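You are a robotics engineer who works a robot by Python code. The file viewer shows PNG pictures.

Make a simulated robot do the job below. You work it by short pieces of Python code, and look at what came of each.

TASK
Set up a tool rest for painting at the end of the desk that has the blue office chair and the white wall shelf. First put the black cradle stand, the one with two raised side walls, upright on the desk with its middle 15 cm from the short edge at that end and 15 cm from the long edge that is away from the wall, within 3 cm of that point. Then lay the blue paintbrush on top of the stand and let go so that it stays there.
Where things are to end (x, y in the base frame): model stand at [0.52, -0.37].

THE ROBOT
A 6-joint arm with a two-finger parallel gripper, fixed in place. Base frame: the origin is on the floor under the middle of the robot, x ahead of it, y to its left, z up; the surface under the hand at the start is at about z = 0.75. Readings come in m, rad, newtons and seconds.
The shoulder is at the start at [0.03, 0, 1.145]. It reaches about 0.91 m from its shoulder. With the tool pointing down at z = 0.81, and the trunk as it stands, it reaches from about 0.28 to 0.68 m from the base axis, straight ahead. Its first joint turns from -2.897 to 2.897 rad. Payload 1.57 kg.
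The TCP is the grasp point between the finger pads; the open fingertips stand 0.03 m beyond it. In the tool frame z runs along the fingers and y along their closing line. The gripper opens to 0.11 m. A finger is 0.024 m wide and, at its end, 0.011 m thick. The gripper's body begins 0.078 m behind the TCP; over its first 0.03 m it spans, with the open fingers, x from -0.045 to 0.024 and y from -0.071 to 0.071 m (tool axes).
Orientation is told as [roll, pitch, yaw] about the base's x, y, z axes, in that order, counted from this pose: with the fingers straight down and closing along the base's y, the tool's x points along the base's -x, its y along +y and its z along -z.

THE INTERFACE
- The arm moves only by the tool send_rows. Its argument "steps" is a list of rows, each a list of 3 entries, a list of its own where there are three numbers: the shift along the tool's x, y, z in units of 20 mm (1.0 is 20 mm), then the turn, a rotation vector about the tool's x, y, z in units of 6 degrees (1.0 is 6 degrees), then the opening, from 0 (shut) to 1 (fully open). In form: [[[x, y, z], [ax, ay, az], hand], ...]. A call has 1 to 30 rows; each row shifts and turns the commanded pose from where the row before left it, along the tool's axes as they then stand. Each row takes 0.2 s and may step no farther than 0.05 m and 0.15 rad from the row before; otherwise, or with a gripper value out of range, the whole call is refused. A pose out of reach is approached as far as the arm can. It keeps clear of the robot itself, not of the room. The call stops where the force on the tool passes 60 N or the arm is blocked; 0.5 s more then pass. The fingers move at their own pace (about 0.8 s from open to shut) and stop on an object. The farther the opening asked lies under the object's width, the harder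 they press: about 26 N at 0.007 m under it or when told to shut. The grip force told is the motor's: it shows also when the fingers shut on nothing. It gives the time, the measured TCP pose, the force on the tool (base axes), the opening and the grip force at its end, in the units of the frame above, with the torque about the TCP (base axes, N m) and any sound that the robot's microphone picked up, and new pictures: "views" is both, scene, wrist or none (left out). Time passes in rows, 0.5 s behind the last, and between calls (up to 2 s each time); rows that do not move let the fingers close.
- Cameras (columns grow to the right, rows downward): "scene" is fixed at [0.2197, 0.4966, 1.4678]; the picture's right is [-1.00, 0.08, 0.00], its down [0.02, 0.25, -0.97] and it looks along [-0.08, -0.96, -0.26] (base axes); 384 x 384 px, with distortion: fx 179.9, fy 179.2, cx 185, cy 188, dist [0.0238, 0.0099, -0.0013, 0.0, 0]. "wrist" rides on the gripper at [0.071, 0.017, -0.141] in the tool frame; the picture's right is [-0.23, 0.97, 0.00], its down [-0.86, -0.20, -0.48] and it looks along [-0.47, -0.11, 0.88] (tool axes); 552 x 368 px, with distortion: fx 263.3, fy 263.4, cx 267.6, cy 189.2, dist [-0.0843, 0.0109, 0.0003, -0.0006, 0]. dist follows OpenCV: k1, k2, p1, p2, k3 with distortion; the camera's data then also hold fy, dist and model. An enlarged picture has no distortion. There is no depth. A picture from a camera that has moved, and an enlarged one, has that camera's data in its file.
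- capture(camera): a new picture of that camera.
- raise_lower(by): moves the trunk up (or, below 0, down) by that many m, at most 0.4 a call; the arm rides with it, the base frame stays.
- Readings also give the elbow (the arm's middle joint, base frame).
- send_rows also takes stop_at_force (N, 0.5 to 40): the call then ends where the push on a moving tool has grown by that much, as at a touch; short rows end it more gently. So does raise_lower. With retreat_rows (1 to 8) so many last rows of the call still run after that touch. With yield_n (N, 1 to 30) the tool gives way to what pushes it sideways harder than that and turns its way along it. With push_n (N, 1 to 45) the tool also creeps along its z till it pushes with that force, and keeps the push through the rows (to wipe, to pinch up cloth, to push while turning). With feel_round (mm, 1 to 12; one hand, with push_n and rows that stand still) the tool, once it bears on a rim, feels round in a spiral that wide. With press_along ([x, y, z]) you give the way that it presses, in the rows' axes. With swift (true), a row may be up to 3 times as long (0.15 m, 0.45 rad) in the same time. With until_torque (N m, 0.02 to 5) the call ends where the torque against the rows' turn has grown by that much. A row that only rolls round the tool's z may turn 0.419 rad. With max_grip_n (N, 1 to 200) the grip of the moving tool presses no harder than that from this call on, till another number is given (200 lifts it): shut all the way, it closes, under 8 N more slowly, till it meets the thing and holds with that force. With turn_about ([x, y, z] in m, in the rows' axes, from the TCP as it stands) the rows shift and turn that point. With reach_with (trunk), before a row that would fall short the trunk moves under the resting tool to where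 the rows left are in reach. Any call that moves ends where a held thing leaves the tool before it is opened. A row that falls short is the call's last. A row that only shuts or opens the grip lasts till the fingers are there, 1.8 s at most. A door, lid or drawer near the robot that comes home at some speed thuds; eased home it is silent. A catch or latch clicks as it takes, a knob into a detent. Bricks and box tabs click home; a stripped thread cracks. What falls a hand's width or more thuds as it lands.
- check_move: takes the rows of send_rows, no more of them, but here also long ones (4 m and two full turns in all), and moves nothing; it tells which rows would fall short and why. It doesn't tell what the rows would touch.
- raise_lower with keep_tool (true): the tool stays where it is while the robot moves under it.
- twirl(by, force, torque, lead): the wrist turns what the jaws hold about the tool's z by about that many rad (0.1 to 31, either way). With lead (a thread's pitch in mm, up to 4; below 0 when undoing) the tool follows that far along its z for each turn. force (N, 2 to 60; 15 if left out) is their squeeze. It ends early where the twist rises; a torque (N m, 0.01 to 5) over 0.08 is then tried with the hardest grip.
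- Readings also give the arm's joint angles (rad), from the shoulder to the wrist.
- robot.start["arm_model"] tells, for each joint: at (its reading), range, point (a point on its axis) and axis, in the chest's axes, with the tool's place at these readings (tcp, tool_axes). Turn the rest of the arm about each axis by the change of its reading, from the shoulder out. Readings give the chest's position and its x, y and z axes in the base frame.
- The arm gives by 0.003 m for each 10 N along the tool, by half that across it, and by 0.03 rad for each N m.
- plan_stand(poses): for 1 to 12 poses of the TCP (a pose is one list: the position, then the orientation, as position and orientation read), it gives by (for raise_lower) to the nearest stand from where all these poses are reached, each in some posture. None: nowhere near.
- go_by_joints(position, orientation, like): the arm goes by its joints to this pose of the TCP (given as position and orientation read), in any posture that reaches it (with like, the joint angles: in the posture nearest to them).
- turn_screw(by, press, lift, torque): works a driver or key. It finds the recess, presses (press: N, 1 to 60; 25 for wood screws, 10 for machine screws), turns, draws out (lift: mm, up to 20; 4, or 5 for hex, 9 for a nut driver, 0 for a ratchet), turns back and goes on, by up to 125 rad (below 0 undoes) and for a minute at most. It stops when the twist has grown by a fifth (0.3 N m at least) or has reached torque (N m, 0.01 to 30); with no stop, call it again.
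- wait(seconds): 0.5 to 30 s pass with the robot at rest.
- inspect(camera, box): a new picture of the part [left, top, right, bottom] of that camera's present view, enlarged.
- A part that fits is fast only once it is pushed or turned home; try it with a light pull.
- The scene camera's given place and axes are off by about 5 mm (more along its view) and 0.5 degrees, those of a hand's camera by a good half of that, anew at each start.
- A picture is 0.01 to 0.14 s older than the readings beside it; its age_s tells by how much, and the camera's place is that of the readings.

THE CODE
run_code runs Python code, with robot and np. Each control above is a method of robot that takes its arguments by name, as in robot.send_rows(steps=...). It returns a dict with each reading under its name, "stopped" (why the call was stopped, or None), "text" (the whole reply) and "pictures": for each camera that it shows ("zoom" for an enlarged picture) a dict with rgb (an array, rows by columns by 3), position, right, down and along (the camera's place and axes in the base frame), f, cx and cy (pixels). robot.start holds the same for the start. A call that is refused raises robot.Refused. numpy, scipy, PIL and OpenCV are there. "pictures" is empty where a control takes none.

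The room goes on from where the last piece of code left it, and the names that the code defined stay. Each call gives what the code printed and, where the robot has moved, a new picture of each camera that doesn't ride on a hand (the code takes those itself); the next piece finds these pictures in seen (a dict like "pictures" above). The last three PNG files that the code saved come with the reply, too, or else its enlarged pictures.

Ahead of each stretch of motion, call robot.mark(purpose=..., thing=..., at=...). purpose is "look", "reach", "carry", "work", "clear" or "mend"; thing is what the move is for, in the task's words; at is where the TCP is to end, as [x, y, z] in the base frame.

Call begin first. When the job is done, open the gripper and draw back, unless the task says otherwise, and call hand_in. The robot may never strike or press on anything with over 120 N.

Request:
begin()

```text
The code runs in /workdir/runs/start0.
t: 0.0
position: [-0.0316, -0.4489, 1.0213]
orientation: [0.0, 0.0, 0.0]
contact_force: [0.2, 0.4, 0.3]
moment: [0.02, 0.0, 0.0]
opening: 0.1101
grasp_force: 0.0
joint angles: [1.709, 0.459, 0.0, 1.796, -0.278, 1.038, -1.988]
elbow: [0.0057, -0.1827, 1.4376]
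trunk travel left (down, up): [-0.138, 0.452]
chest position: [-0.0005, 0.0006, 1.1452]
chest axes: [[1.0, 0.0, 0.0], [0.0, 1.0, 0.0], [0.0, 0.0, 1.0]]
at 0 s; pictures: scene
```

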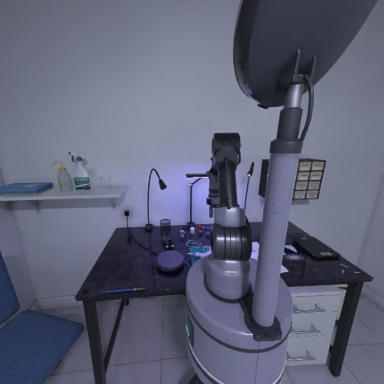

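```python
print(robot.start.keys())
print(robot.start['arm_model'])
from PIL import Image
r=robot.capture(camera='wrist')
p=r['pictures']['wrist']; print({k:v for k,v in p.items() if k!='rgb'})
W0=p
Image.fromarray(p['rgb']).resize((1104,736),Image.LANCZOS).save('w0.png')
r=robot.inspect(camera='scene',box=[70,190,230,350])
z=r['pictures']['zoom']; print({k:v for k,v in z.items() if k!='rgb'}, z['rgb'].shape)
Z0=z
Image.fromarray(z['rgb']).save('z0.png')
```

```text
dict_keys(['stopped', 'text', 't', 'position', 'orientation', 'contact_force', 'moment', 'opening', 'grasp_force', 'joint angles', 'elbow', 'trunk travel left (down, up)', 'chest position', 'chest axes', 'pictures', 'arm_model'])
{'at': [1.7092, 0.45867, 0.0, 1.79507, -0.27821, 1.0376, -1.98741], 'range': [[-2.86234, 2.86234], [-1.46608, 2.05949], [0.0, 0.0], [0.03491, 2.56563], [-2.86234, 2.86234], [-2.86234, 2.86234], [-3.00197, 3.00197]], 'point': [[0.03, 0.0, -0.1619], [0.03, 0.0, 0.0], [0.0237, -0.0452, 0.0923], [0.0045, -0.1829, 0.2915], [-0.0095, -0.2837, 0.2559], [-0.0325, -0.4491, 0.1199], [-0.0325, -0.4492, 0.0499]], 'axis': [[0.0, 0.0, -1.0], [0.9904, -0.1379, 0.0], [0.0, 0.0, 0.0], [0.9904, -0.1379, 0.0], [-0.107, -0.7682, -0.6312], [0.7919, -0.3504, -0.5002], [-0.0001, -0.0001, -1.0]], 'slides': [False, False, False, False, False, False, False], 'tcp': [-0.0325, -0.4492, -0.1231], 'tool_axes': [[-1.0, -0.0001, 0.0001], [-0.0001, 1.0, -0.0001], [-0.0001, -0.0001, -1.0]]}
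{'position': array([-0.1028, -0.4333,  1.1611]), 'right': array([ 2.266e-01,  9.740e-01, -7.000e-04]), 'down': array([ 0.8554, -0.1987,  0.4784]), 'along': array([ 0.4658, -0.1091, -0.8782]), 'f': 263.3, 'cx': 267.6, 'cy': 189.2, 'fy': 263.4, 'dist': array([-0.0843,  0.0109,  0.0003, -0.0006,  0.    ]), 'model': 'radial', 'age_s': 0.031}
{'position': array([0.2197, 0.4966, 1.4678]), 'right': array([-0.9964,  0.0849,  0.    ]), 'down': array([ 0.0217,  0.2545, -0.9668]), 'along': array([-0.0821, -0.9633, -0.2554]), 'f': 435.3, 'cx': 275.1, 'cy': -3.0, 'age_s': 0.068} (384, 384, 3)
at 0 s; pictures: w0.png, z0.png
```

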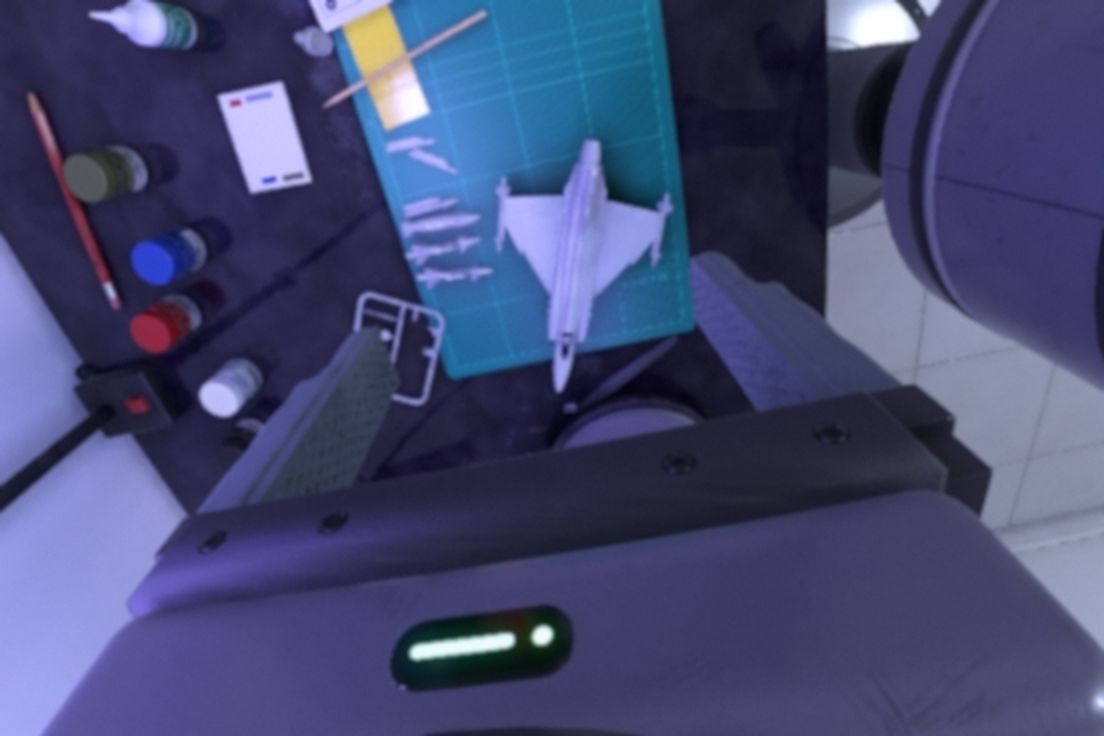

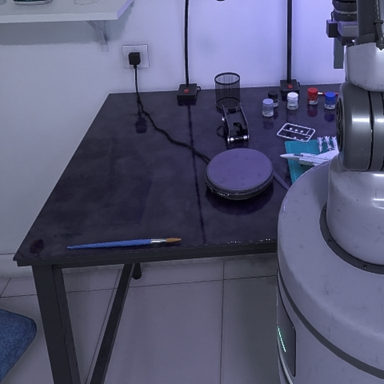

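```python
def zoom(cam,box,name,gamma=0.6,scale=2):
    r=robot.inspect(camera=cam,box=box)
    z=r['pictures']['zoom']
    im=(255*(z['rgb']/255.)**gamma).astype(np.uint8)
    I=Image.fromarray(im); I=I.resize((I.width*scale,I.height*scale),Image.LANCZOS); I.save(name)
    return z
Z1=zoom('scene',[148,215,192,259],'z1.png')
Z2=zoom('scene',[88,260,152,324],'z2.png')
Z3=zoom('scene',[240,190,384,334],'z3.png')
```

```text
at 0 s; pictures: z1.png, z2.png, z3.png
```

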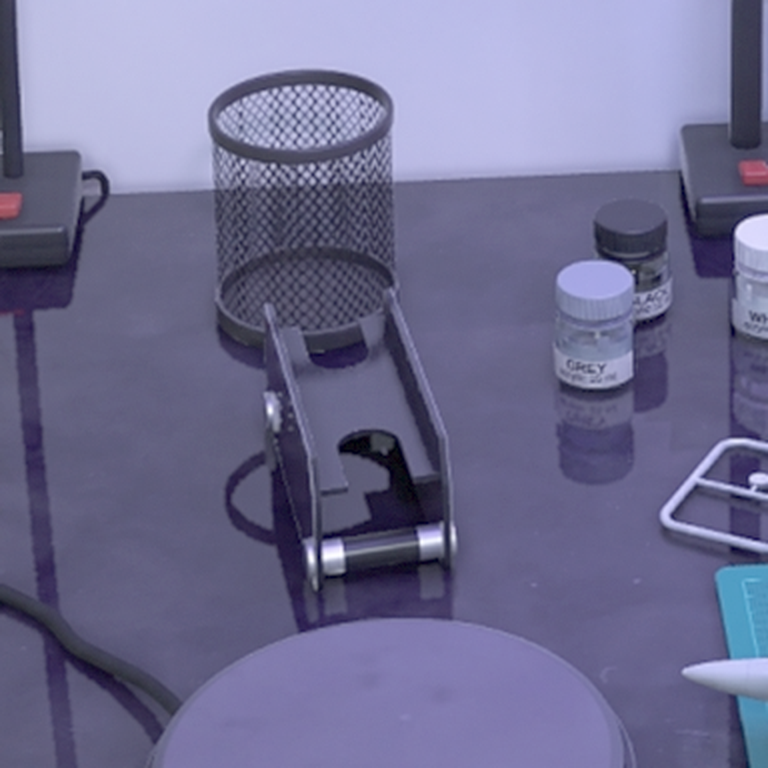

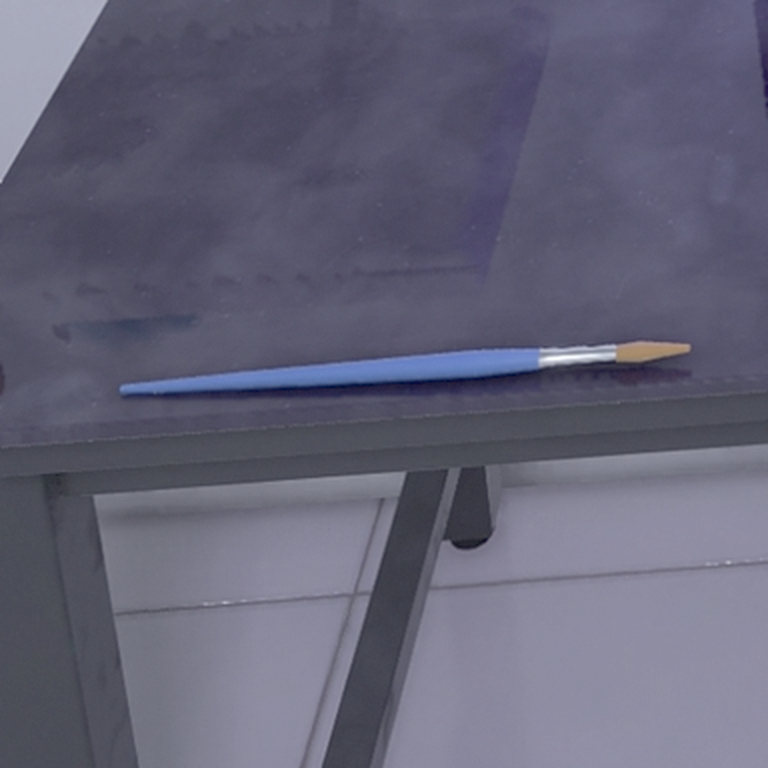

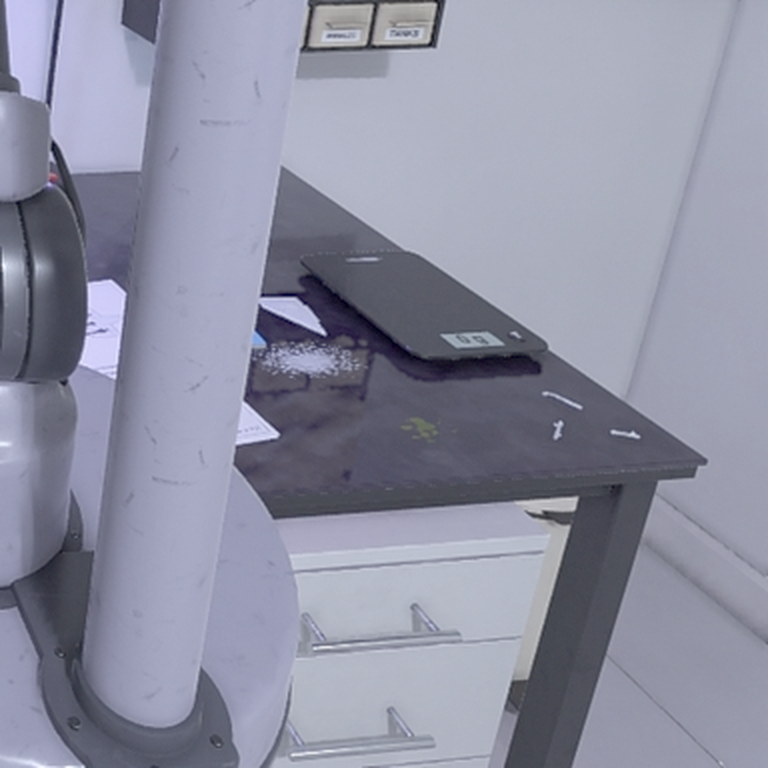

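```python
import cv2
def ray(p,u,v):
    if 'dist' in p and p['dist'] is not None:
        K=np.array([[p['f'],0,p['cx']],[0,p.get('fy',p['f']),p['cy']],[0,0,1]])
        x,y=cv2.undistortPoints(np.array([[[u,v]]],float),K,np.array(p['dist'],float))[0,0]
    else:
        x=(u-p['cx'])/p['f']; y=(v-p['cy'])/p.get('fy',p['f'])
    d=p['along']+x*p['right']+y*p['down']
    return np.array(p['position']),d/np.linalg.norm(d)
def onz(p,u,v,z=0.75,s=1):
    if s!=1: u=(u+.5)/s-.5; v=(v+.5)/s-.5
    o,d=ray(p,u,v); return o+d*(z-o[2])/d[2]
def proj(p,P):
    q=np.array(P)-p['position']; x=q@p['right']/(q@p['along']); y=q@p['down']/(q@p['along'])
    if 'dist' in p:
        k1,k2,p1,p2,k3=p['dist']; r2=x*x+y*y; f=1+k1*r2+k2*r2*r2+k3*r2**3
        x,y=x*f+2*p1*x*y+p2*(r2+2*x*x), y*f+p1*(r2+2*y*y)+2*p2*x*y
    return np.array([p['cx']+p['f']*x,p['cy']+p.get('fy',p['f'])*y])
np.set_printoptions(precision=4,suppress=True)
print('desk FL',onz(Z0,14,259),'BL',onz(Z0,109,93),'front',onz(Z0,275,243), 'FR',onz(Z3,706,461,s=2))
print('brush',onz(Z2,121,389,.753,2),onz(Z2,540,357,.755,2),onz(Z2,690,348,.755,2))
for n,(u,v) in dict(fl=(316,590),fr=(450,568),bl=(270,470),cupL=(218,315),cupR=(398,300),cupF=(310,352),grey=(595,388),ttback=(400,620)).items():
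    print(n,onz(Z1,u,v,.75,2))
for zz in (.77,.78,.79,.8):
    print(zz,[onz(Z1,u,v,zz,2) for u,v in [(268,308),(390,290),(314,460),(445,437)]])
print('wrist desk edge',onz(W0,826,20,s=2),onz(W0,826,300,s=2))
print('plane nose',onz(W0,560,390,.765,s=2),onz(Z1,684,675,.765,2))
Z4=zoom('scene',[158,228,180,252],'z4.png')
Z5=zoom('scene',[110,150,230,290],'z5.png')
```

```text
desk FL [ 0.6729 -0.2416  0.75  ] BL [ 0.6836 -0.9426  0.75  ] front [ 0.1574 -0.2371  0.75  ] FR [-0.8457 -0.2525  0.75  ]
brush [ 0.5778 -0.2588  0.753 ] [ 0.4114 -0.2588  0.755 ] [ 0.3506 -0.2583  0.755 ]
fl [ 0.2566 -0.5952  0.75  ]
fr [ 0.2038 -0.6058  0.75  ]
bl [ 0.2772 -0.6836  0.75  ]
cupL [ 0.305  -0.8168  0.75  ]
cupR [ 0.2225 -0.8238  0.75  ]
cupF [ 0.2623 -0.7797  0.75  ]
grey [ 0.1369 -0.7379  0.75  ]
ttback [ 0.2239 -0.5725  0.75  ]
0.77 [array([ 0.2805, -0.7847,  0.77  ]), array([ 0.2259, -0.7966,  0.77  ]), array([ 0.2579, -0.6567,  0.77  ]), array([ 0.204 , -0.6698,  0.77  ])]
0.78 [array([ 0.2797, -0.7663,  0.78  ]), array([ 0.2258, -0.778 ,  0.78  ]), array([ 0.2573, -0.6402,  0.78  ]), array([ 0.2042, -0.6531,  0.78  ])]
0.79 [array([ 0.2788, -0.748 ,  0.79  ]), array([ 0.2258, -0.7595,  0.79  ]), array([ 0.2568, -0.6237,  0.79  ]), array([ 0.2044, -0.6363,  0.79  ])]
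0.8 [array([ 0.2779, -0.7296,  0.8   ]), array([ 0.2257, -0.741 ,  0.8   ]), array([ 0.2562, -0.6071,  0.8   ]), array([ 0.2047, -0.6196,  0.8   ])]
wrist desk edge [-0.1112 -0.2284  0.75  ] [ 0.0968 -0.2285  0.75  ]
plane nose [ 0.1227 -0.4645  0.765 ] [ 0.1201 -0.507   0.765 ]
at 0 s; pictures: z4.png, z5.png
```

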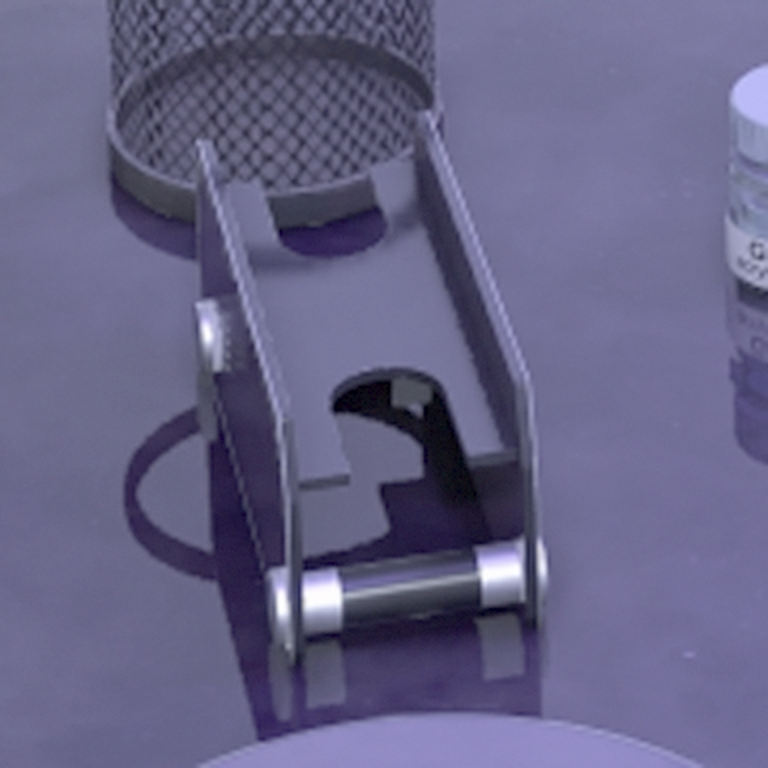

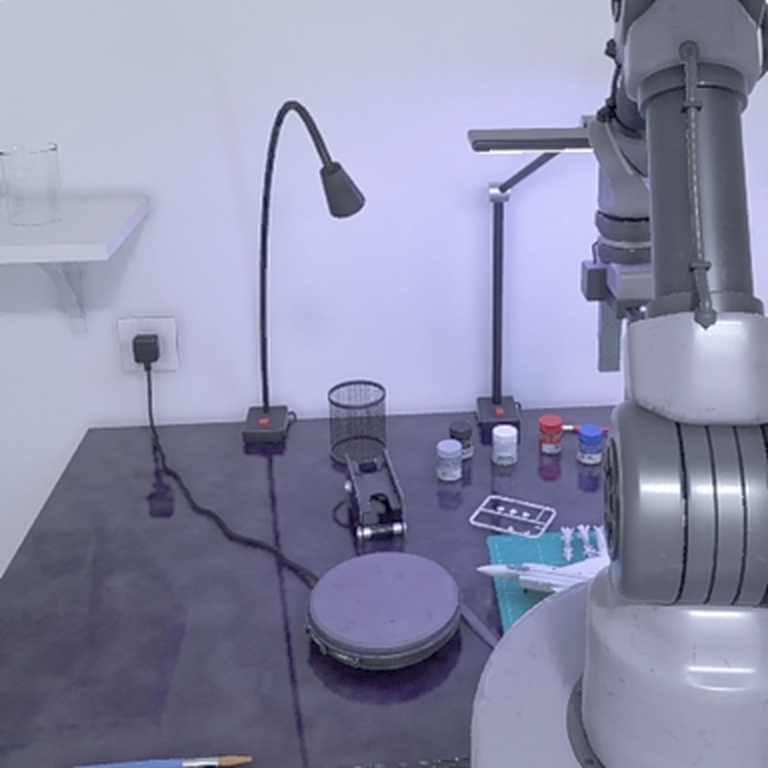

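```python
def ony(p,u,v,y,s=1):
    if s!=1: u=(u+.5)/s-.5; v=(v+.5)/s-.5
    o,d=ray(p,u,v); return o+d*(y-o[1])/d[1]
print('goose base',onz(Z5,266,410,.78,2),'led base',onz(Z5,498,402,.78,2))
for y in(-.85,-.75,-.65,-.55):
    print(y,'goose head',ony(Z5,348,216,y,2),'top',ony(Z5,292,102,y,2),'led end',ony(Z5,470,150,y,2))
print('turntable',[onz(Z5,u,v,.785,2) for u,v in [(310,605),(460,598),(385,553),(385,651)]], onz(Z5,385,668,.75,2))
print('shelf',ony(Z5,148,197,-.95,2), [ony(Z5,107,245,y,2) for y in (-.8,-.75,-.7)])
from scipy.spatial.transform import Rotation as Rot
R0=np.diag([-1.,1,-1])
def Rof(rpy): return Rot.from_euler('xyz',rpy).as_matrix()@R0
def rpyof(R): return Rot.from_matrix(R@R0.T).as_euler('xyz')
def Rt(yaw,tilt):
    # yaw deg about z; tilt deg about the closing line (positive: fingers point away from camera side)
    return Rot.from_euler('z',yaw,degrees=True).as_matrix()@R0@Rot.from_euler('y',-tilt,degrees=True).as_matrix()
print(Rt(-80,20))
for t in (0,10,15,20,25,30):
    print(t,robot.plan_stand(poses=[[0.243,-0.675,0.785,*rpyof(Rt(-80,t))]])['text'])
Z6=zoom('scene',[140,160,204,200],'z6.png')
```

```text
goose base [ 0.408  -0.9183  0.78  ] led base [ 0.0485 -0.9155  0.78  ]
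-0.85 goose head [ 0.2706 -0.85    1.1051] top [ 0.341  -0.85    1.2667] led end [ 0.0989 -0.85    1.1963]
-0.75 goose head [ 0.2668 -0.75    1.132 ] top [ 0.332  -0.75    1.2816] led end [ 0.1079 -0.75    1.2165]
-0.65 goose head [ 0.263  -0.65    1.1589] top [ 0.323  -0.65    1.2965] led end [ 0.1169 -0.65    1.2367]
-0.55 goose head [ 0.2592 -0.55    1.1859] top [ 0.314  -0.55    1.3115] led end [ 0.1258 -0.55    1.2568]
turntable [array([ 0.3085, -0.4335,  0.785 ]), array([ 0.1468, -0.4316,  0.785 ]), array([ 0.2275, -0.5215,  0.785 ]), array([ 0.2286, -0.3544,  0.785 ])] [ 0.2292 -0.3724  0.75  ]
shelf [ 0.566  -0.95    1.1138] [array([ 0.5887, -0.8   ,  1.0859]), array([ 0.5744, -0.75  ,  1.1006]), array([ 0.5602, -0.7   ,  1.1153])]
[[-0.1632  0.9848  0.0594]
 [ 0.9254  0.1736 -0.3368]
 [-0.342   0.     -0.9397]]
0 by: None
10 by: None
15 by: None
20 by: -0.1
25 by: -0.1
30 by: -0.1
at 0 s; pictures: scene, z6.png
```

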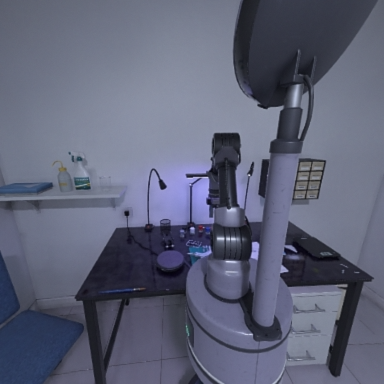

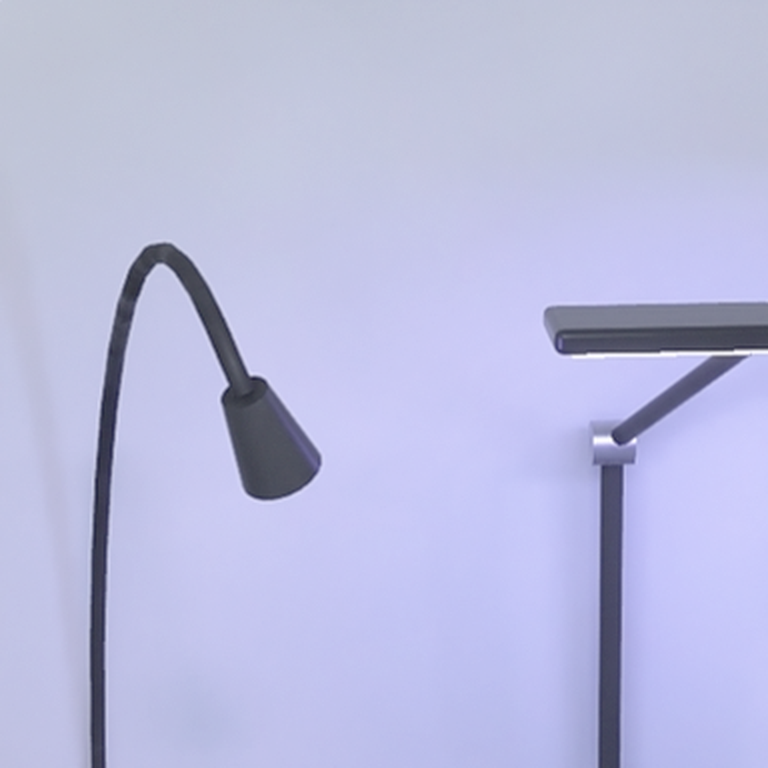

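```python
from scipy.spatial.transform import Slerp
from scipy.interpolate import CubicSpline, PchipInterpolator
state={'p':np.array(robot.start['position']),'R':Rof(robot.start['orientation'])}
def rows_from(poses,p0=None,R_0=None):
    p=state['p'] if p0 is None else p0; R=state['R'] if R_0 is None else R_0
    rows=[]
    for q,Q,h in poses:
        d=R.T@(np.array(q)-p); w=Rot.from_matrix(R.T@Q).as_rotvec()
        rows.append([(d/0.02).tolist(),(w/np.radians(6)).tolist(),float(h)])
        p,R=np.array(q),Q
    return rows
for t in (20,25,30):
    R=Rt(-80,t); g=np.array([0.243,-0.675,0.785]); pre=g-0.1*R[:,2]
    r=robot.check_move(steps=rows_from([(pre,R,1),(g,R,1)]))
    print(t,r['text'])
for yaw in (-37,0):
    print(robot.plan_stand(poses=[[0.52,-0.37,0.785,*rpyof(Rt(yaw,25))],[0.46,-0.25,0.78,0,0,0],[0.52,-0.37,0.82,*rpyof(Rt(yaw,0))]])['text'])
print(robot.check_move(steps=rows_from([([0.52,-0.37,0.9],Rt(0,0),1),([0.52,-0.37,0.81],Rt(0,0),1)]))['text'])
```

```text
20 every row is in reach
25 every row is in reach
30 every row is in reach
by: 0.0
by: -0.1
every row is in reach
at 0 s; pictures: scene
```

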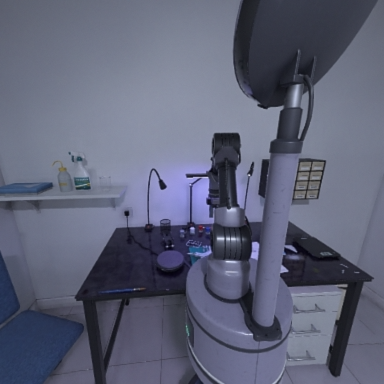

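```python
Rs=Rof(robot.start['orientation']); ps=np.array(robot.start['position'])
camT={k:Rs.T@W0[k] for k in('right','down','along')}; camT['position']=Rs.T@(W0['position']-ps)
print(camT)
def camat(p,R):
    c={k:R@camT[k] for k in('right','down','along')}; c['position']=np.array(p)+R@camT['position']
    for k in('f','fy','cx','cy','dist'): c[k]=W0[k]
    return c
S=[[0.2566,-0.59,0.75],[0.2038,-0.6,0.75],[0.279,-0.74,0.79],[0.226,-0.75,0.79]]
for p,y,t in [([0.10,-0.52,0.95],-42,12),([0.13,-0.54,0.94],-50,14),([0.15,-0.57,0.93],-50,14),([0.15,-0.58,0.93],-40,12),([0.236,-0.635,0.88],-80,22)]:
    c=camat(p,Rt(y,t)); print(p,y,t,c['position'],[proj(c,s).round() for s in S],'wrist',np.array(p)-0.243*Rt(y,t)[:,2])
```

```text
{'right': array([-0.2266,  0.974 ,  0.0007]), 'down': array([-0.8554, -0.1987, -0.4784]), 'along': array([-0.4658, -0.1091,  0.8782]), 'position': array([ 0.0712,  0.0156, -0.1398])}
[0.1, -0.52, 0.95] -42 12 [ 0.0371 -0.4424  1.0719] [array([319., 175.]), array([288., 164.]), array([275., 251.]), array([247., 244.])] wrist [ 0.0625 -0.4862  1.1877]
[0.13, -0.54, 0.94] -50 14 [ 0.0758 -0.4511  1.0584] [array([324., 148.]), array([289., 140.]), array([288., 236.]), array([256., 231.])] wrist [ 0.0922 -0.495   1.1758]
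[0.15, -0.57, 0.93] -50 14 [ 0.0958 -0.4811  1.0484] [array([327., 130.]), array([288., 120.]), array([287., 227.]), array([253., 221.])] wrist [ 0.1122 -0.525   1.1658]
[0.15, -0.58, 0.93] -40 12 [ 0.0844 -0.5046  1.0519] [array([322., 139.]), array([286., 123.]), array([268., 231.]), array([235., 221.])] wrist [ 0.1113 -0.5475  1.1677]
[0.236, -0.635, 0.88] -80 22 [ 0.2308 -0.5157  0.9829] [array([278.,  26.]), array([216.,  43.]), array([303., 182.]), array([257., 192.])] wrist [ 0.2202 -0.5454  1.1053]
at 0 s; pictures: none, as the robot has not moved
```

```python
def path(wps,h0,step=0.03,astep=0.12,nmin=2):
    """wps: list of (pos,R,opening); smooth eased rows through them from the present pose"""
    P=[state['p']]+[np.array(w[0],float) for w in wps]; RR=[state['R']]+[w[1] for w in wps]; H=[h0]+[w[2] for w in wps]
    seg=[max(np.linalg.norm(P[i+1]-P[i])/step,Rot.from_matrix(RR[i].T@RR[i+1]).magnitude()/astep,1e-3) for i in range(len(wps))]
    s=np.r_[0,np.cumsum(seg)]
    pi=PchipInterpolator(s,np.array(P)); sl=Slerp(s,Rot.from_matrix(np.array(RR)))
    n=min(30,max(nmin,int(np.ceil(s[-1]))+2))
    w=np.minimum(1,np.minimum(np.arange(1,n+1),np.arange(n,0,-1))/2.5); u=np.minimum(np.cumsum(w)/w.sum()*s[-1],s[-1])
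    return rows_from([(pi(x),sl(x).as_matrix(),np.interp(x,s,H)) for x in u])
def show(p,name,gamma=0.65,scale=2):
    im=(255*(p['rgb']/255.)**gamma).astype(np.uint8)
    I=Image.fromarray(im); I.resize((I.width*scale,I.height*scale),Image.LANCZOS).save(name)
def send(rows,**k):
    r=robot.send_rows(steps=rows,**k)
    state['p']=np.array(r['position']); state['R']=Rof(r['orientation'])
    print(r['text']); return r
robot.mark(purpose='reach',thing='black cradle stand',at=[0.243,-0.675,0.785])
r=send(path([([0.16,-0.57,0.925],Rt(-50,14),1)],1),views='wrist')
W1=r['pictures']['wrist']; show(W1,'w1.png')
W1z=zoom('wrist',[200,80,380,260],'w1z.png')
```

```text
t: 2.7
position: [0.1585, -0.5683, 0.926]
orientation: [0.001, -0.245, -0.876]
contact_force: [-0.5, -0.4, -0.5]
moment: [-0.01, -0.01, -0.01]
opening: 0.1101
grasp_force: 0.1
joint angles: [1.4, 0.822, 0.0, 1.501, 0.031, 0.716, -0.874]
elbow: [0.0762, -0.2714, 1.3509]
joints allow a turn about the tool's z of: [3.84, -2.094]
trunk travel left (down, up): [-0.138, 0.452]
chest position: [-0.0007, 0.0006, 1.1452]
chest axes: [[1.0, 0.0, 0.0002], [0.0, 1.0, 0.0], [-0.0002, 0.0, 1.0]]
at 3 s; pictures: scene, w1.png, w1z.png
```

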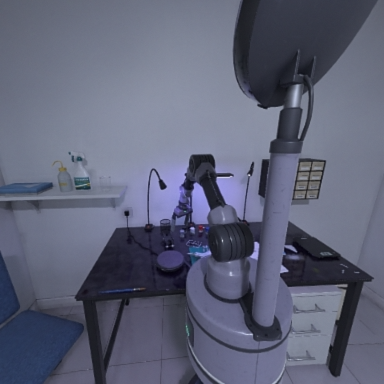

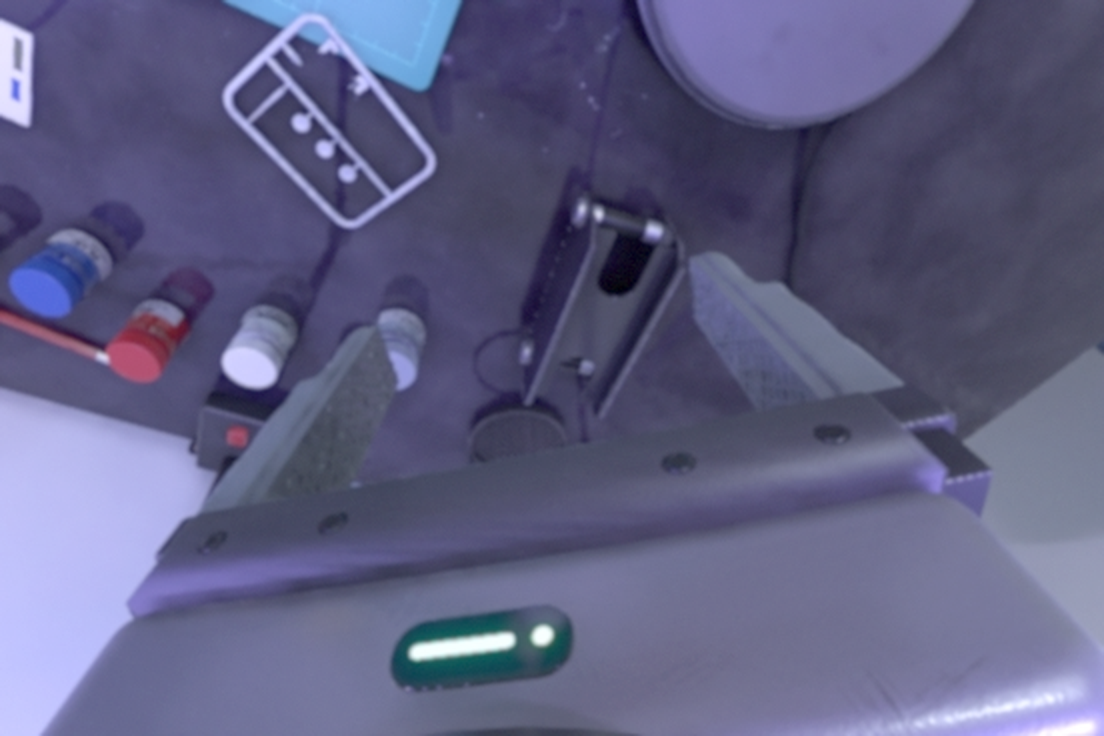

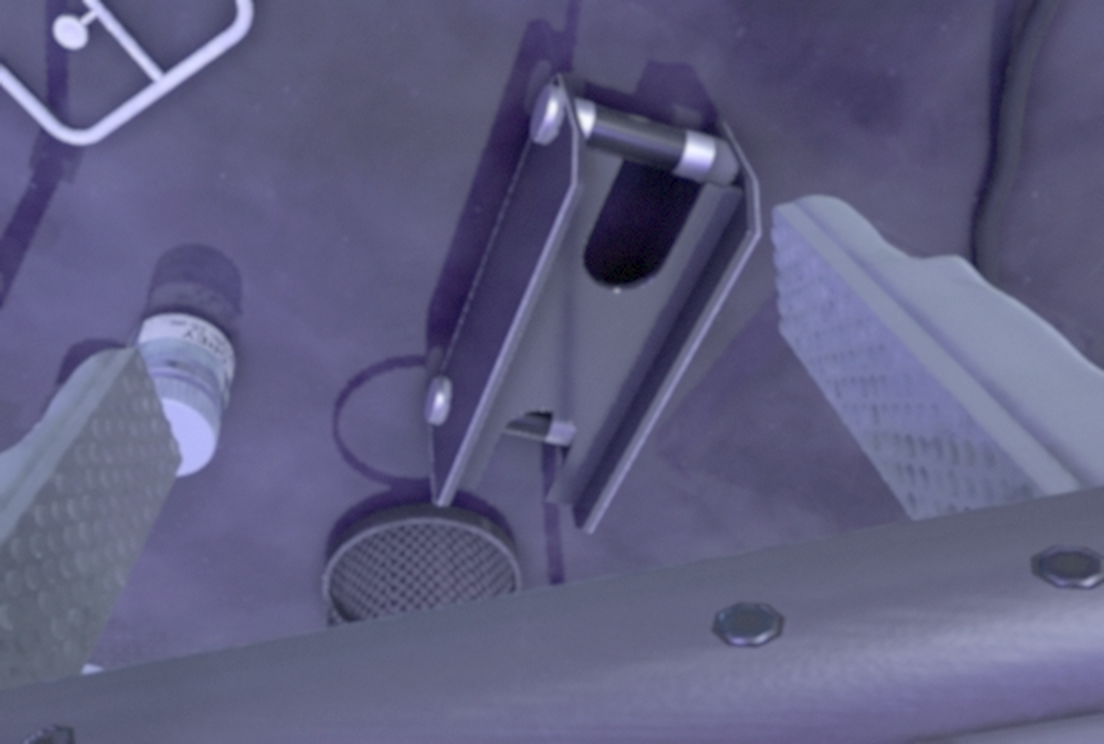

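```python
def tri(obs,s=2):
    A=np.zeros((3,3));b=np.zeros(3);L=[]
    for p,u,v in obs:
        o,d=ray(p,(u+.5)/s-.5,(v+.5)/s-.5); M=np.eye(3)-np.outer(d,d); A+=M;b+=M@o;L.append((o,M))
    X=np.linalg.solve(A,b); return X,np.array([np.linalg.norm(M@(X-o)) for o,M in L])
print('mat corner',tri([(W0,452,378),(W1,425,89)]))
print('blue lid',tri([(W0,155,260),(W1,42,291)]), tri([(W0,155,260),(Z5,590,430)]))
print('red lid',tri([(W0,152,333),(W1,135,361)]), tri([(W0,152,333),(Z5,550,420)]))
print('white lid',tri([(W0,219,399),(W1,249,368)]), tri([(W0,219,399),(Z5,504,430)]))
print('card corner',tri([(W0,312,183),(W1,33,23)]),tri([(W0,251,193),(W1,30,126)]))
F=dict(topFarR=((428,114),(444,503)),topFarL=((204,144),(589,531)),topNearR=((524,376),(577,187)),topNearL=((284,422),(757,234)),
 noseR=((535,622),(560,76)),noseL=((294,660),(722,120)),notchNear=((385,369),(612,289)),notchFar=((333,256),(540,412)),plateNearL=((300,481),(741,188)),plateFarL=((262,180),(548,500)),
 axleL=((342,595),(684,153)))
for k,(a,b) in F.items(): print(k,*tri([(Z4,*a),(W1z,*b)]), onz(W1z,*b,.75,2))
print('bottom edge',onz(W1z,531,140,.75,2),onz(W1z,445,360,.75,2))
W1y=zoom('wrist',[245,90,355,215],'w1y.png',gamma=.55)
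```

```text
mat corner (array([ 0.1004, -0.5583,  0.744 ]), array([0.0002, 0.0002]))
blue lid (array([-0.0678, -0.7409,  0.7823]), array([0.0011, 0.0011])) (array([-0.0631, -0.7115,  0.8262]), array([0.0105, 0.0105]))
red lid (array([-0.0148, -0.775 ,  0.7842]), array([0.0005, 0.0005])) (array([-0.014 , -0.7507,  0.8214]), array([0.0112, 0.0112]))
white lid (array([ 0.0542, -0.7487,  0.7859]), array([0.0006, 0.0006])) (array([ 0.053 , -0.7347,  0.8154]), array([0.0122, 0.0122]))
card corner (array([-0.0871, -0.6101,  0.7444]), array([0.0029, 0.0029])) (array([-0.0925, -0.6645,  0.7421]), array([0.0003, 0.0003]))
topFarR [ 0.2194 -0.6741  0.8294] [0.0082 0.0082] [ 0.2502 -0.7358  0.75  ]
topFarL [ 0.27   -0.6735  0.8232] [0.009 0.009] [ 0.3114 -0.7261  0.75  ]
topNearR [ 0.2005 -0.5686  0.8282] [0.0065 0.0065] [ 0.2259 -0.5966  0.75  ]
topNearL [ 0.2505 -0.5635  0.822 ] [0.0069 0.0069] [ 0.2874 -0.5856  0.75  ]
noseR [ 0.2    -0.5632  0.7752] [0.0053 0.0053] [ 0.2031 -0.5689  0.75  ]
noseL [ 0.2494 -0.5561  0.772 ] [0.0066 0.0066] [ 0.2535 -0.5592  0.75  ]
notchNear [ 0.23   -0.5959  0.8144] [0.0065 0.0065] [ 0.2561 -0.6235  0.75  ]
notchFar [ 0.2395 -0.6462  0.81  ] [0.0097 0.0097] [ 0.2612 -0.6797  0.75  ]
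plateNearL [ 0.2465 -0.559   0.8106] [0.0077 0.0077] [ 0.2725 -0.5747  0.75  ]
plateFarL [ 0.257  -0.674   0.8138] [0.0088 0.0088] [ 0.287  -0.7176  0.75  ]
axleL [ 0.2401 -0.5656  0.7812] [0.0057 0.0057] [ 0.2494 -0.5728  0.75  ]
bottom edge [ 0.2053 -0.5894  0.75  ] [ 0.219  -0.6731  0.75  ]
at 3 s; pictures: w1y.png
```

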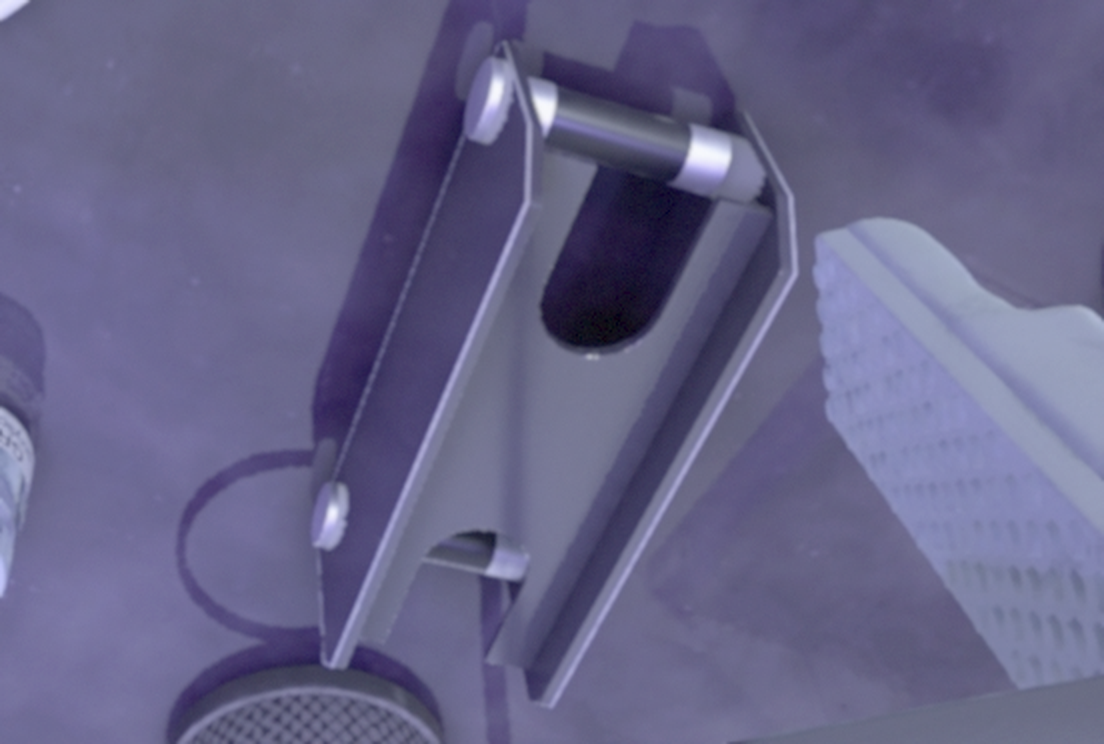

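```python
Z7=zoom('scene',[168,208,212,252],'z7.png')
W1a=zoom('wrist',[0,0,300,200],'w1a.png',gamma=.8)
r=robot.capture(camera='wrist'); print(r['text']); W1b=r['pictures']['wrist']; print(W1b['position'],W1['position'],W1a['position'])
```

```text
taken
[ 0.1054 -0.4801  1.044 ] [ 0.1054 -0.4801  1.044 ] [ 0.1054 -0.4801  1.044 ]
at 3 s; pictures: z7.png, w1a.png
```

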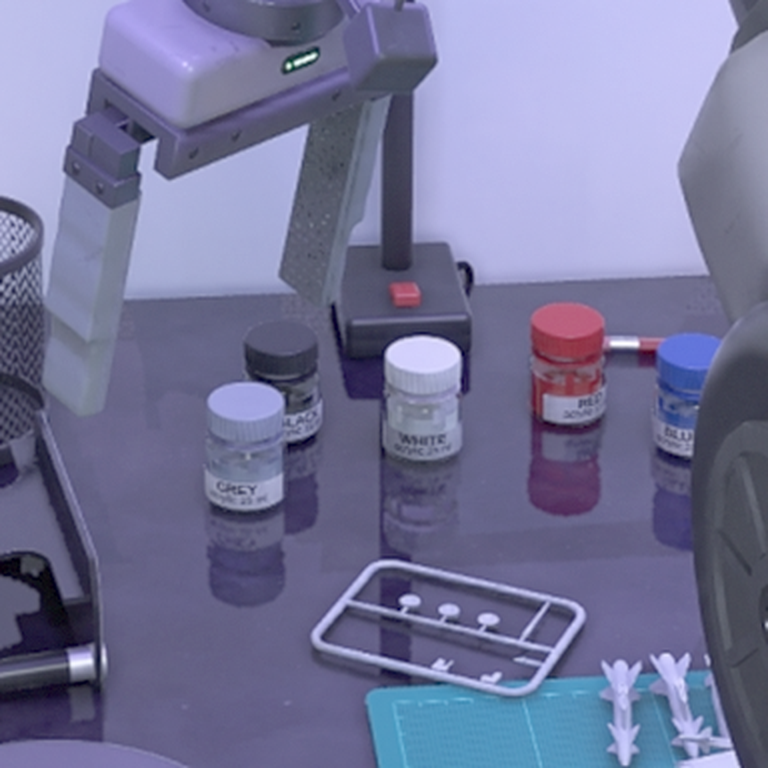

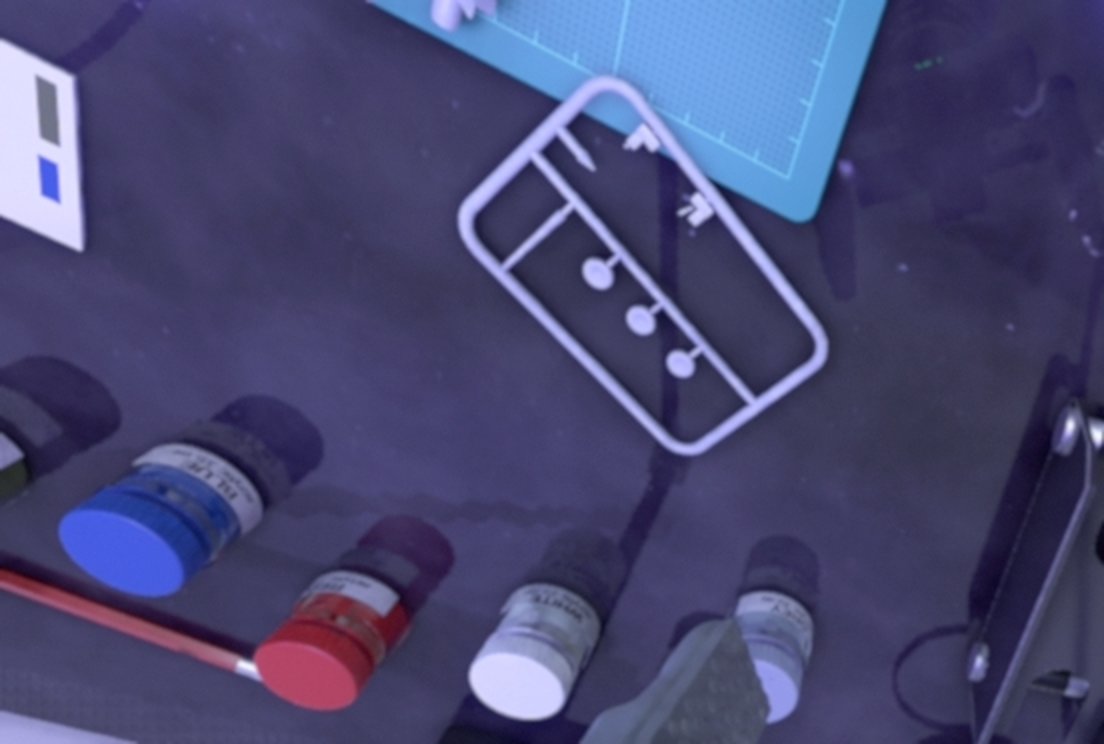

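```python
from scipy.optimize import least_squares
p1,R1=state['p'].copy(),state['R'].copy()
def isScene(p): return abs(p['position'][2]-1.4678)<1e-3
def corr(p,x):
    e=x[:6] if isScene(p) else x[6:12]
    C=np.c_[p['right'],p['down'],p['along']]
    C2=C@Rot.from_rotvec(e[3:]).as_matrix()
    q={k:v for k,v in p.items() if k!='rgb'}; q['position']=p['position']+C@e[:3]; q['right'],q['down'],q['along']=C2.T
    return q
PT={k:[(Z4,*a),(W1z,*b)] for k,(a,b) in F.items() if k in('topFarR','topFarL','topNearR','topNearL','plateNearL','plateFarL','axleL')}
PT.update(mat=[(W0,452,378),(W1a,806,221),(Z7,369,691)],blue=[(W0,155,260),(W1a,122,552),(Z7,693,349)],red=[(W0,152,333),(W1a,307,675),(Z7,568,318)],
 white=[(W0,219,399),(W1a,517,686),(Z7,423,351)],c1=[(W1a,598,273),(Z7,488,619)],c2=[(W1a,640,320),(Z7,449,610)],c3=[(W1a,681,364),(Z7,409,600)],
 card1=[(W0,312,183),(W1a,75,75)],card2=[(W0,251,193),(W1a,83,251)],cardb=[(W0,269,180),(W1a,50,179)],sw=[(W0,136,405),(W1,237,437),(Z7,405,291)],
 tj=[(W1a,757,404),(Z7,344,603)])
KN=[(p1+R1@np.array([.012,-.055,.03]),[(Z7,318,306),(W1z,135,348)]),(p1+R1@np.array([-.012,-.055,.03]),[(Z7,280,276),(W1z,181,462)]),
    (p1+R1@np.array([.012,.055,.03]),[(W1z,773,210)]),(p1+R1@np.array([-.012,.055,.03]),[(W1z,780,328)])]
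for X,ob in KN: print([ (proj(p,X)*2+.5,(u,v)) for p,u,v in ob])
def ang(p,u,v,X,x):
    q=corr(p,x); o,d=ray(q,(u+.5)/2-.5,(v+.5)/2-.5); w=X-o; n=np.linalg.norm(w); e=w/n-d
    return e,n
def BA(PT,KN):
    names=list(PT); x0=np.r_[np.zeros(12),np.concatenate([tri(PT[k])[0] for k in names])]
    sig=np.r_[.005,.005,.008,[np.radians(.5)]*3,.003,.003,.004,[np.radians(.3)]*3]
    def res(x):
        o=[x[:12]/sig]
        for i,k in enumerate(names):
            for p,u,v in PT[k]:
                e,n=ang(p,u,v,x[12+3*i:15+3*i],x); o.append(e/np.hypot(1.0/p['f'],0.0006/n))
        for X,ob in KN:
            for p,u,v in ob:
                e,n=ang(p,u,v,X,x); o.append(e*n/0.002)
        return np.concatenate(o)
    s=least_squares(res,x0,loss='soft_l1',x_scale=0.01)
    print('cost',s.cost,s.x[:3],np.degrees(s.x[3:6]),s.x[6:9],np.degrees(s.x[9:12]))
    out={k:s.x[12+3*i:15+3*i] for i,k in enumerate(names)}
    for k in out: print(k,out[k])
    return s.x[:12],out
X12,P3=BA(PT,KN)
```

```text
[(array([329.8494, 357.4622]), (318, 306)), (array([131.685 , 353.6458]), (135, 348))]
[(array([287.5421, 323.8391]), (280, 276)), (array([179.8091, 471.3545]), (181, 462))]
[(array([771.8134, 212.5694]), (773, 210))]
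[(array([783.7241, 346.4049]), (780, 328))]
cost 7.324436326063001 [ 0.003   0.0009 -0.0029] [-0.8178  0.1226  0.5039] [ 0.0003  0.0017 -0.0009] [-0.0818 -0.2009 -0.1536]
topFarR [ 0.2235 -0.6912  0.8045]
topFarL [ 0.2744 -0.6839  0.8038]
topNearR [ 0.2041 -0.577   0.8049]
topNearL [ 0.2549 -0.5684  0.803 ]
plateNearL [ 0.2511 -0.5639  0.7909]
plateFarL [ 0.2617 -0.6865  0.7922]
axleL [ 0.2446 -0.5717  0.7588]
mat [ 0.0996 -0.5593  0.7497]
blue [-0.0655 -0.7383  0.7917]
red [-0.0145 -0.7725  0.7919]
white [ 0.0546 -0.7462  0.793 ]
c1 [ 0.0466 -0.6018  0.7507]
c2 [ 0.0612 -0.6105  0.7501]
c3 [ 0.0764 -0.6187  0.7505]
card1 [-0.0859 -0.6131  0.7496]
card2 [-0.0912 -0.6641  0.7486]
cardb [-0.0965 -0.6457  0.7486]
sw [ 0.0502 -0.8477  0.7708]
tj [ 0.1029 -0.6218  0.7489]
at 3 s; pictures: none, as the robot has not moved
```

```python
C=lambda p:corr(p,X12)
T=0.749
print('desk FL',onz(C(Z0),14,259,T),'BL',onz(C(Z0),109,93,T),'front',onz(C(Z0),275,243,T), 'FR',onz(C(Z3),706,461,T,2))
print('wrist desk edge',onz(C(W0),826,20,T,2),onz(C(W0),826,300,T,2))
print('brush',onz(C(Z2),121,389,.752,2),onz(C(Z2),540,357,.755,2),onz(C(Z2),690,348,.756,2))
print('turntable',[onz(C(Z5),u,v,.785,2) for u,v in [(310,605),(460,598),(385,553),(385,651)]])
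print('cup',onz(C(Z1),310,352,T,2),onz(C(W1z),420,505,T,2))
cS=np.mean([P3[k] for k in('topFarR','topFarL','topNearR','topNearL')],0)
ax=P3['topFarR']+P3['topFarL']-P3['topNearR']-P3['topNearL']; ax[2]=0; ax/=np.linalg.norm(ax); ay=np.cross([0,0,1],ax)
print(cS,np.degrees(np.arctan2(ax[1],ax[0])))
loc=lambda X:np.array([(X-cS)@ax,(X-cS)@ay,X[2]])
for n,(u,v,z) in dict(notchNear=(612,289,.791),notchFar=(540,412,.791),noseR=(560,76,.752),noseL=(722,120,.752),be1=(531,140,T),be2=(445,360,T),rivN=(546,112,.759),rivF=(437,400,.759)).items(): print(n,loc(onz(C(W1z),u,v,z,2)))
for k in ('plateNearL','plateFarL','axleL'): print(k,loc(P3[k]))
for t in (0,5,8,10,12,15,20):
    R=Rt(-80.4,t); g=np.array([0.2385,-0.626,0.795]); pre=g-0.06*R[:,2]
    print(t,robot.check_move(steps=rows_from([(pre,R,1),(g,R,1),(g+[0,0,.06],R,1),([.52,-.37,.85],Rt(0,t),1),([.52,-.37,.795],Rt(0,t),1)]))['text'])
Z8=zoom('scene',[66,270,116,320],'z8.png')
```

```text
desk FL [ 0.6705 -0.2255  0.749 ] BL [ 0.6723 -0.9035  0.749 ] front [ 0.1589 -0.2142  0.749 ] FR [-0.8178 -0.216   0.749 ]
wrist desk edge [-0.1101 -0.2294  0.749 ] [ 0.0988 -0.2293  0.749 ]
brush [ 0.5754 -0.2411  0.752 ] [ 0.4097 -0.2379  0.755 ] [ 0.3493 -0.2355  0.756 ]
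turntable [array([ 0.3065, -0.4055,  0.785 ]), array([ 0.1478, -0.4011,  0.785 ]), array([ 0.2266, -0.489 ,  0.785 ]), array([ 0.2283, -0.3279,  0.785 ])]
cup [ 0.2597 -0.7393  0.749 ] [ 0.243 -0.745  0.749]
[ 0.2392 -0.6301  0.804 ] -80.37544171448435
notchNear [-0.0247  0.0005  0.791 ]
notchFar [ 0.0243 -0.0033  0.791 ]
noseR [-0.0651 -0.0263  0.752 ]
noseL [-0.0663  0.0249  0.752 ]
be1 [-0.0433 -0.0267  0.749 ]
be2 [ 0.0426 -0.0272  0.749 ]
rivN [-0.0567 -0.0282  0.759 ]
rivF [ 0.0529 -0.0274  0.759 ]
plateNearL [-0.0633  0.0227  0.7909]
plateFarL [0.0593 0.0127 0.7922]
axleL [-0.0567  0.015   0.7588]
0 would fall short: row 2 (row 2: the arm is stretched; short by 0.03 m and 0.0 rad; another posture of the arm reaches the last pose; with reach_with the robot looks for a place from which the rows are in reach)
5 every row is in reach
8 every row is in reach
10 every row is in reach
12 every row is in reach
15 every row is in reach
20 every row is in reach
at 3 s; pictures: scene, z8.png
```

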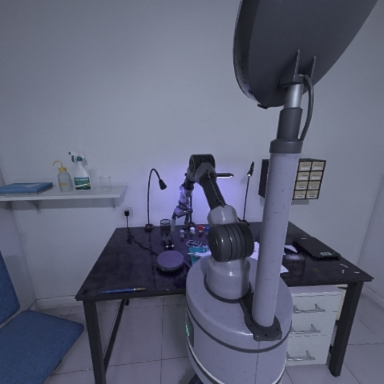

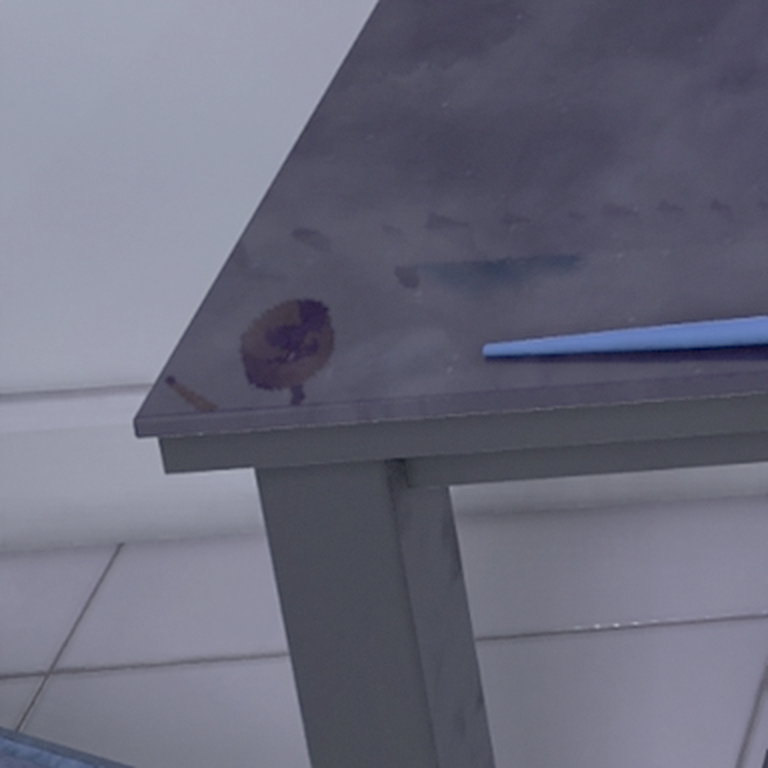

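```python
print('corner',onz(C(Z8),135,419,T,2))
Rg=Rt(-80.4,14); g=cS-0.004*ax; g[2]=0.793
robot.mark(purpose='reach',thing='black cradle stand',at=g.tolist())
rows=path([(g-0.065*Rg[:,2],Rg,.8),(g,Rg,.8)],1,step=0.022)
print(len(rows),robot.check_move(steps=rows)['text'])
r=send(rows,views='wrist'); W2=r['pictures']['wrist']; show(W2,'w2.png')
Z9=zoom('scene',[148,215,192,259],'z9.png')
```

```text
corner [ 0.6737 -0.2279  0.749 ]
11 every row is in reach
t: 5.3
position: [0.2385, -0.629, 0.7918]
orientation: [0.003, -0.245, -1.394]
contact_force: [0.0, 0.3, 0.7]
moment: [-0.03, 0.0, -0.02]
opening: 0.0879
grasp_force: 0.0
joint angles: [1.236, 1.286, 0.0, 0.993, -0.255, 0.723, 0.023]
elbow: [0.1439, -0.3228, 1.2062]
joints allow a turn about the tool's z of: [2.967, -2.967]
trunk travel left (down, up): [-0.138, 0.452]
chest position: [-0.0005, 0.0004, 1.1452]
chest axes: [[1.0, 0.0, 0.0], [0.0, 1.0, 0.0001], [0.0, -0.0001, 1.0]]
at 5 s; pictures: scene, w2.png, z9.png
```

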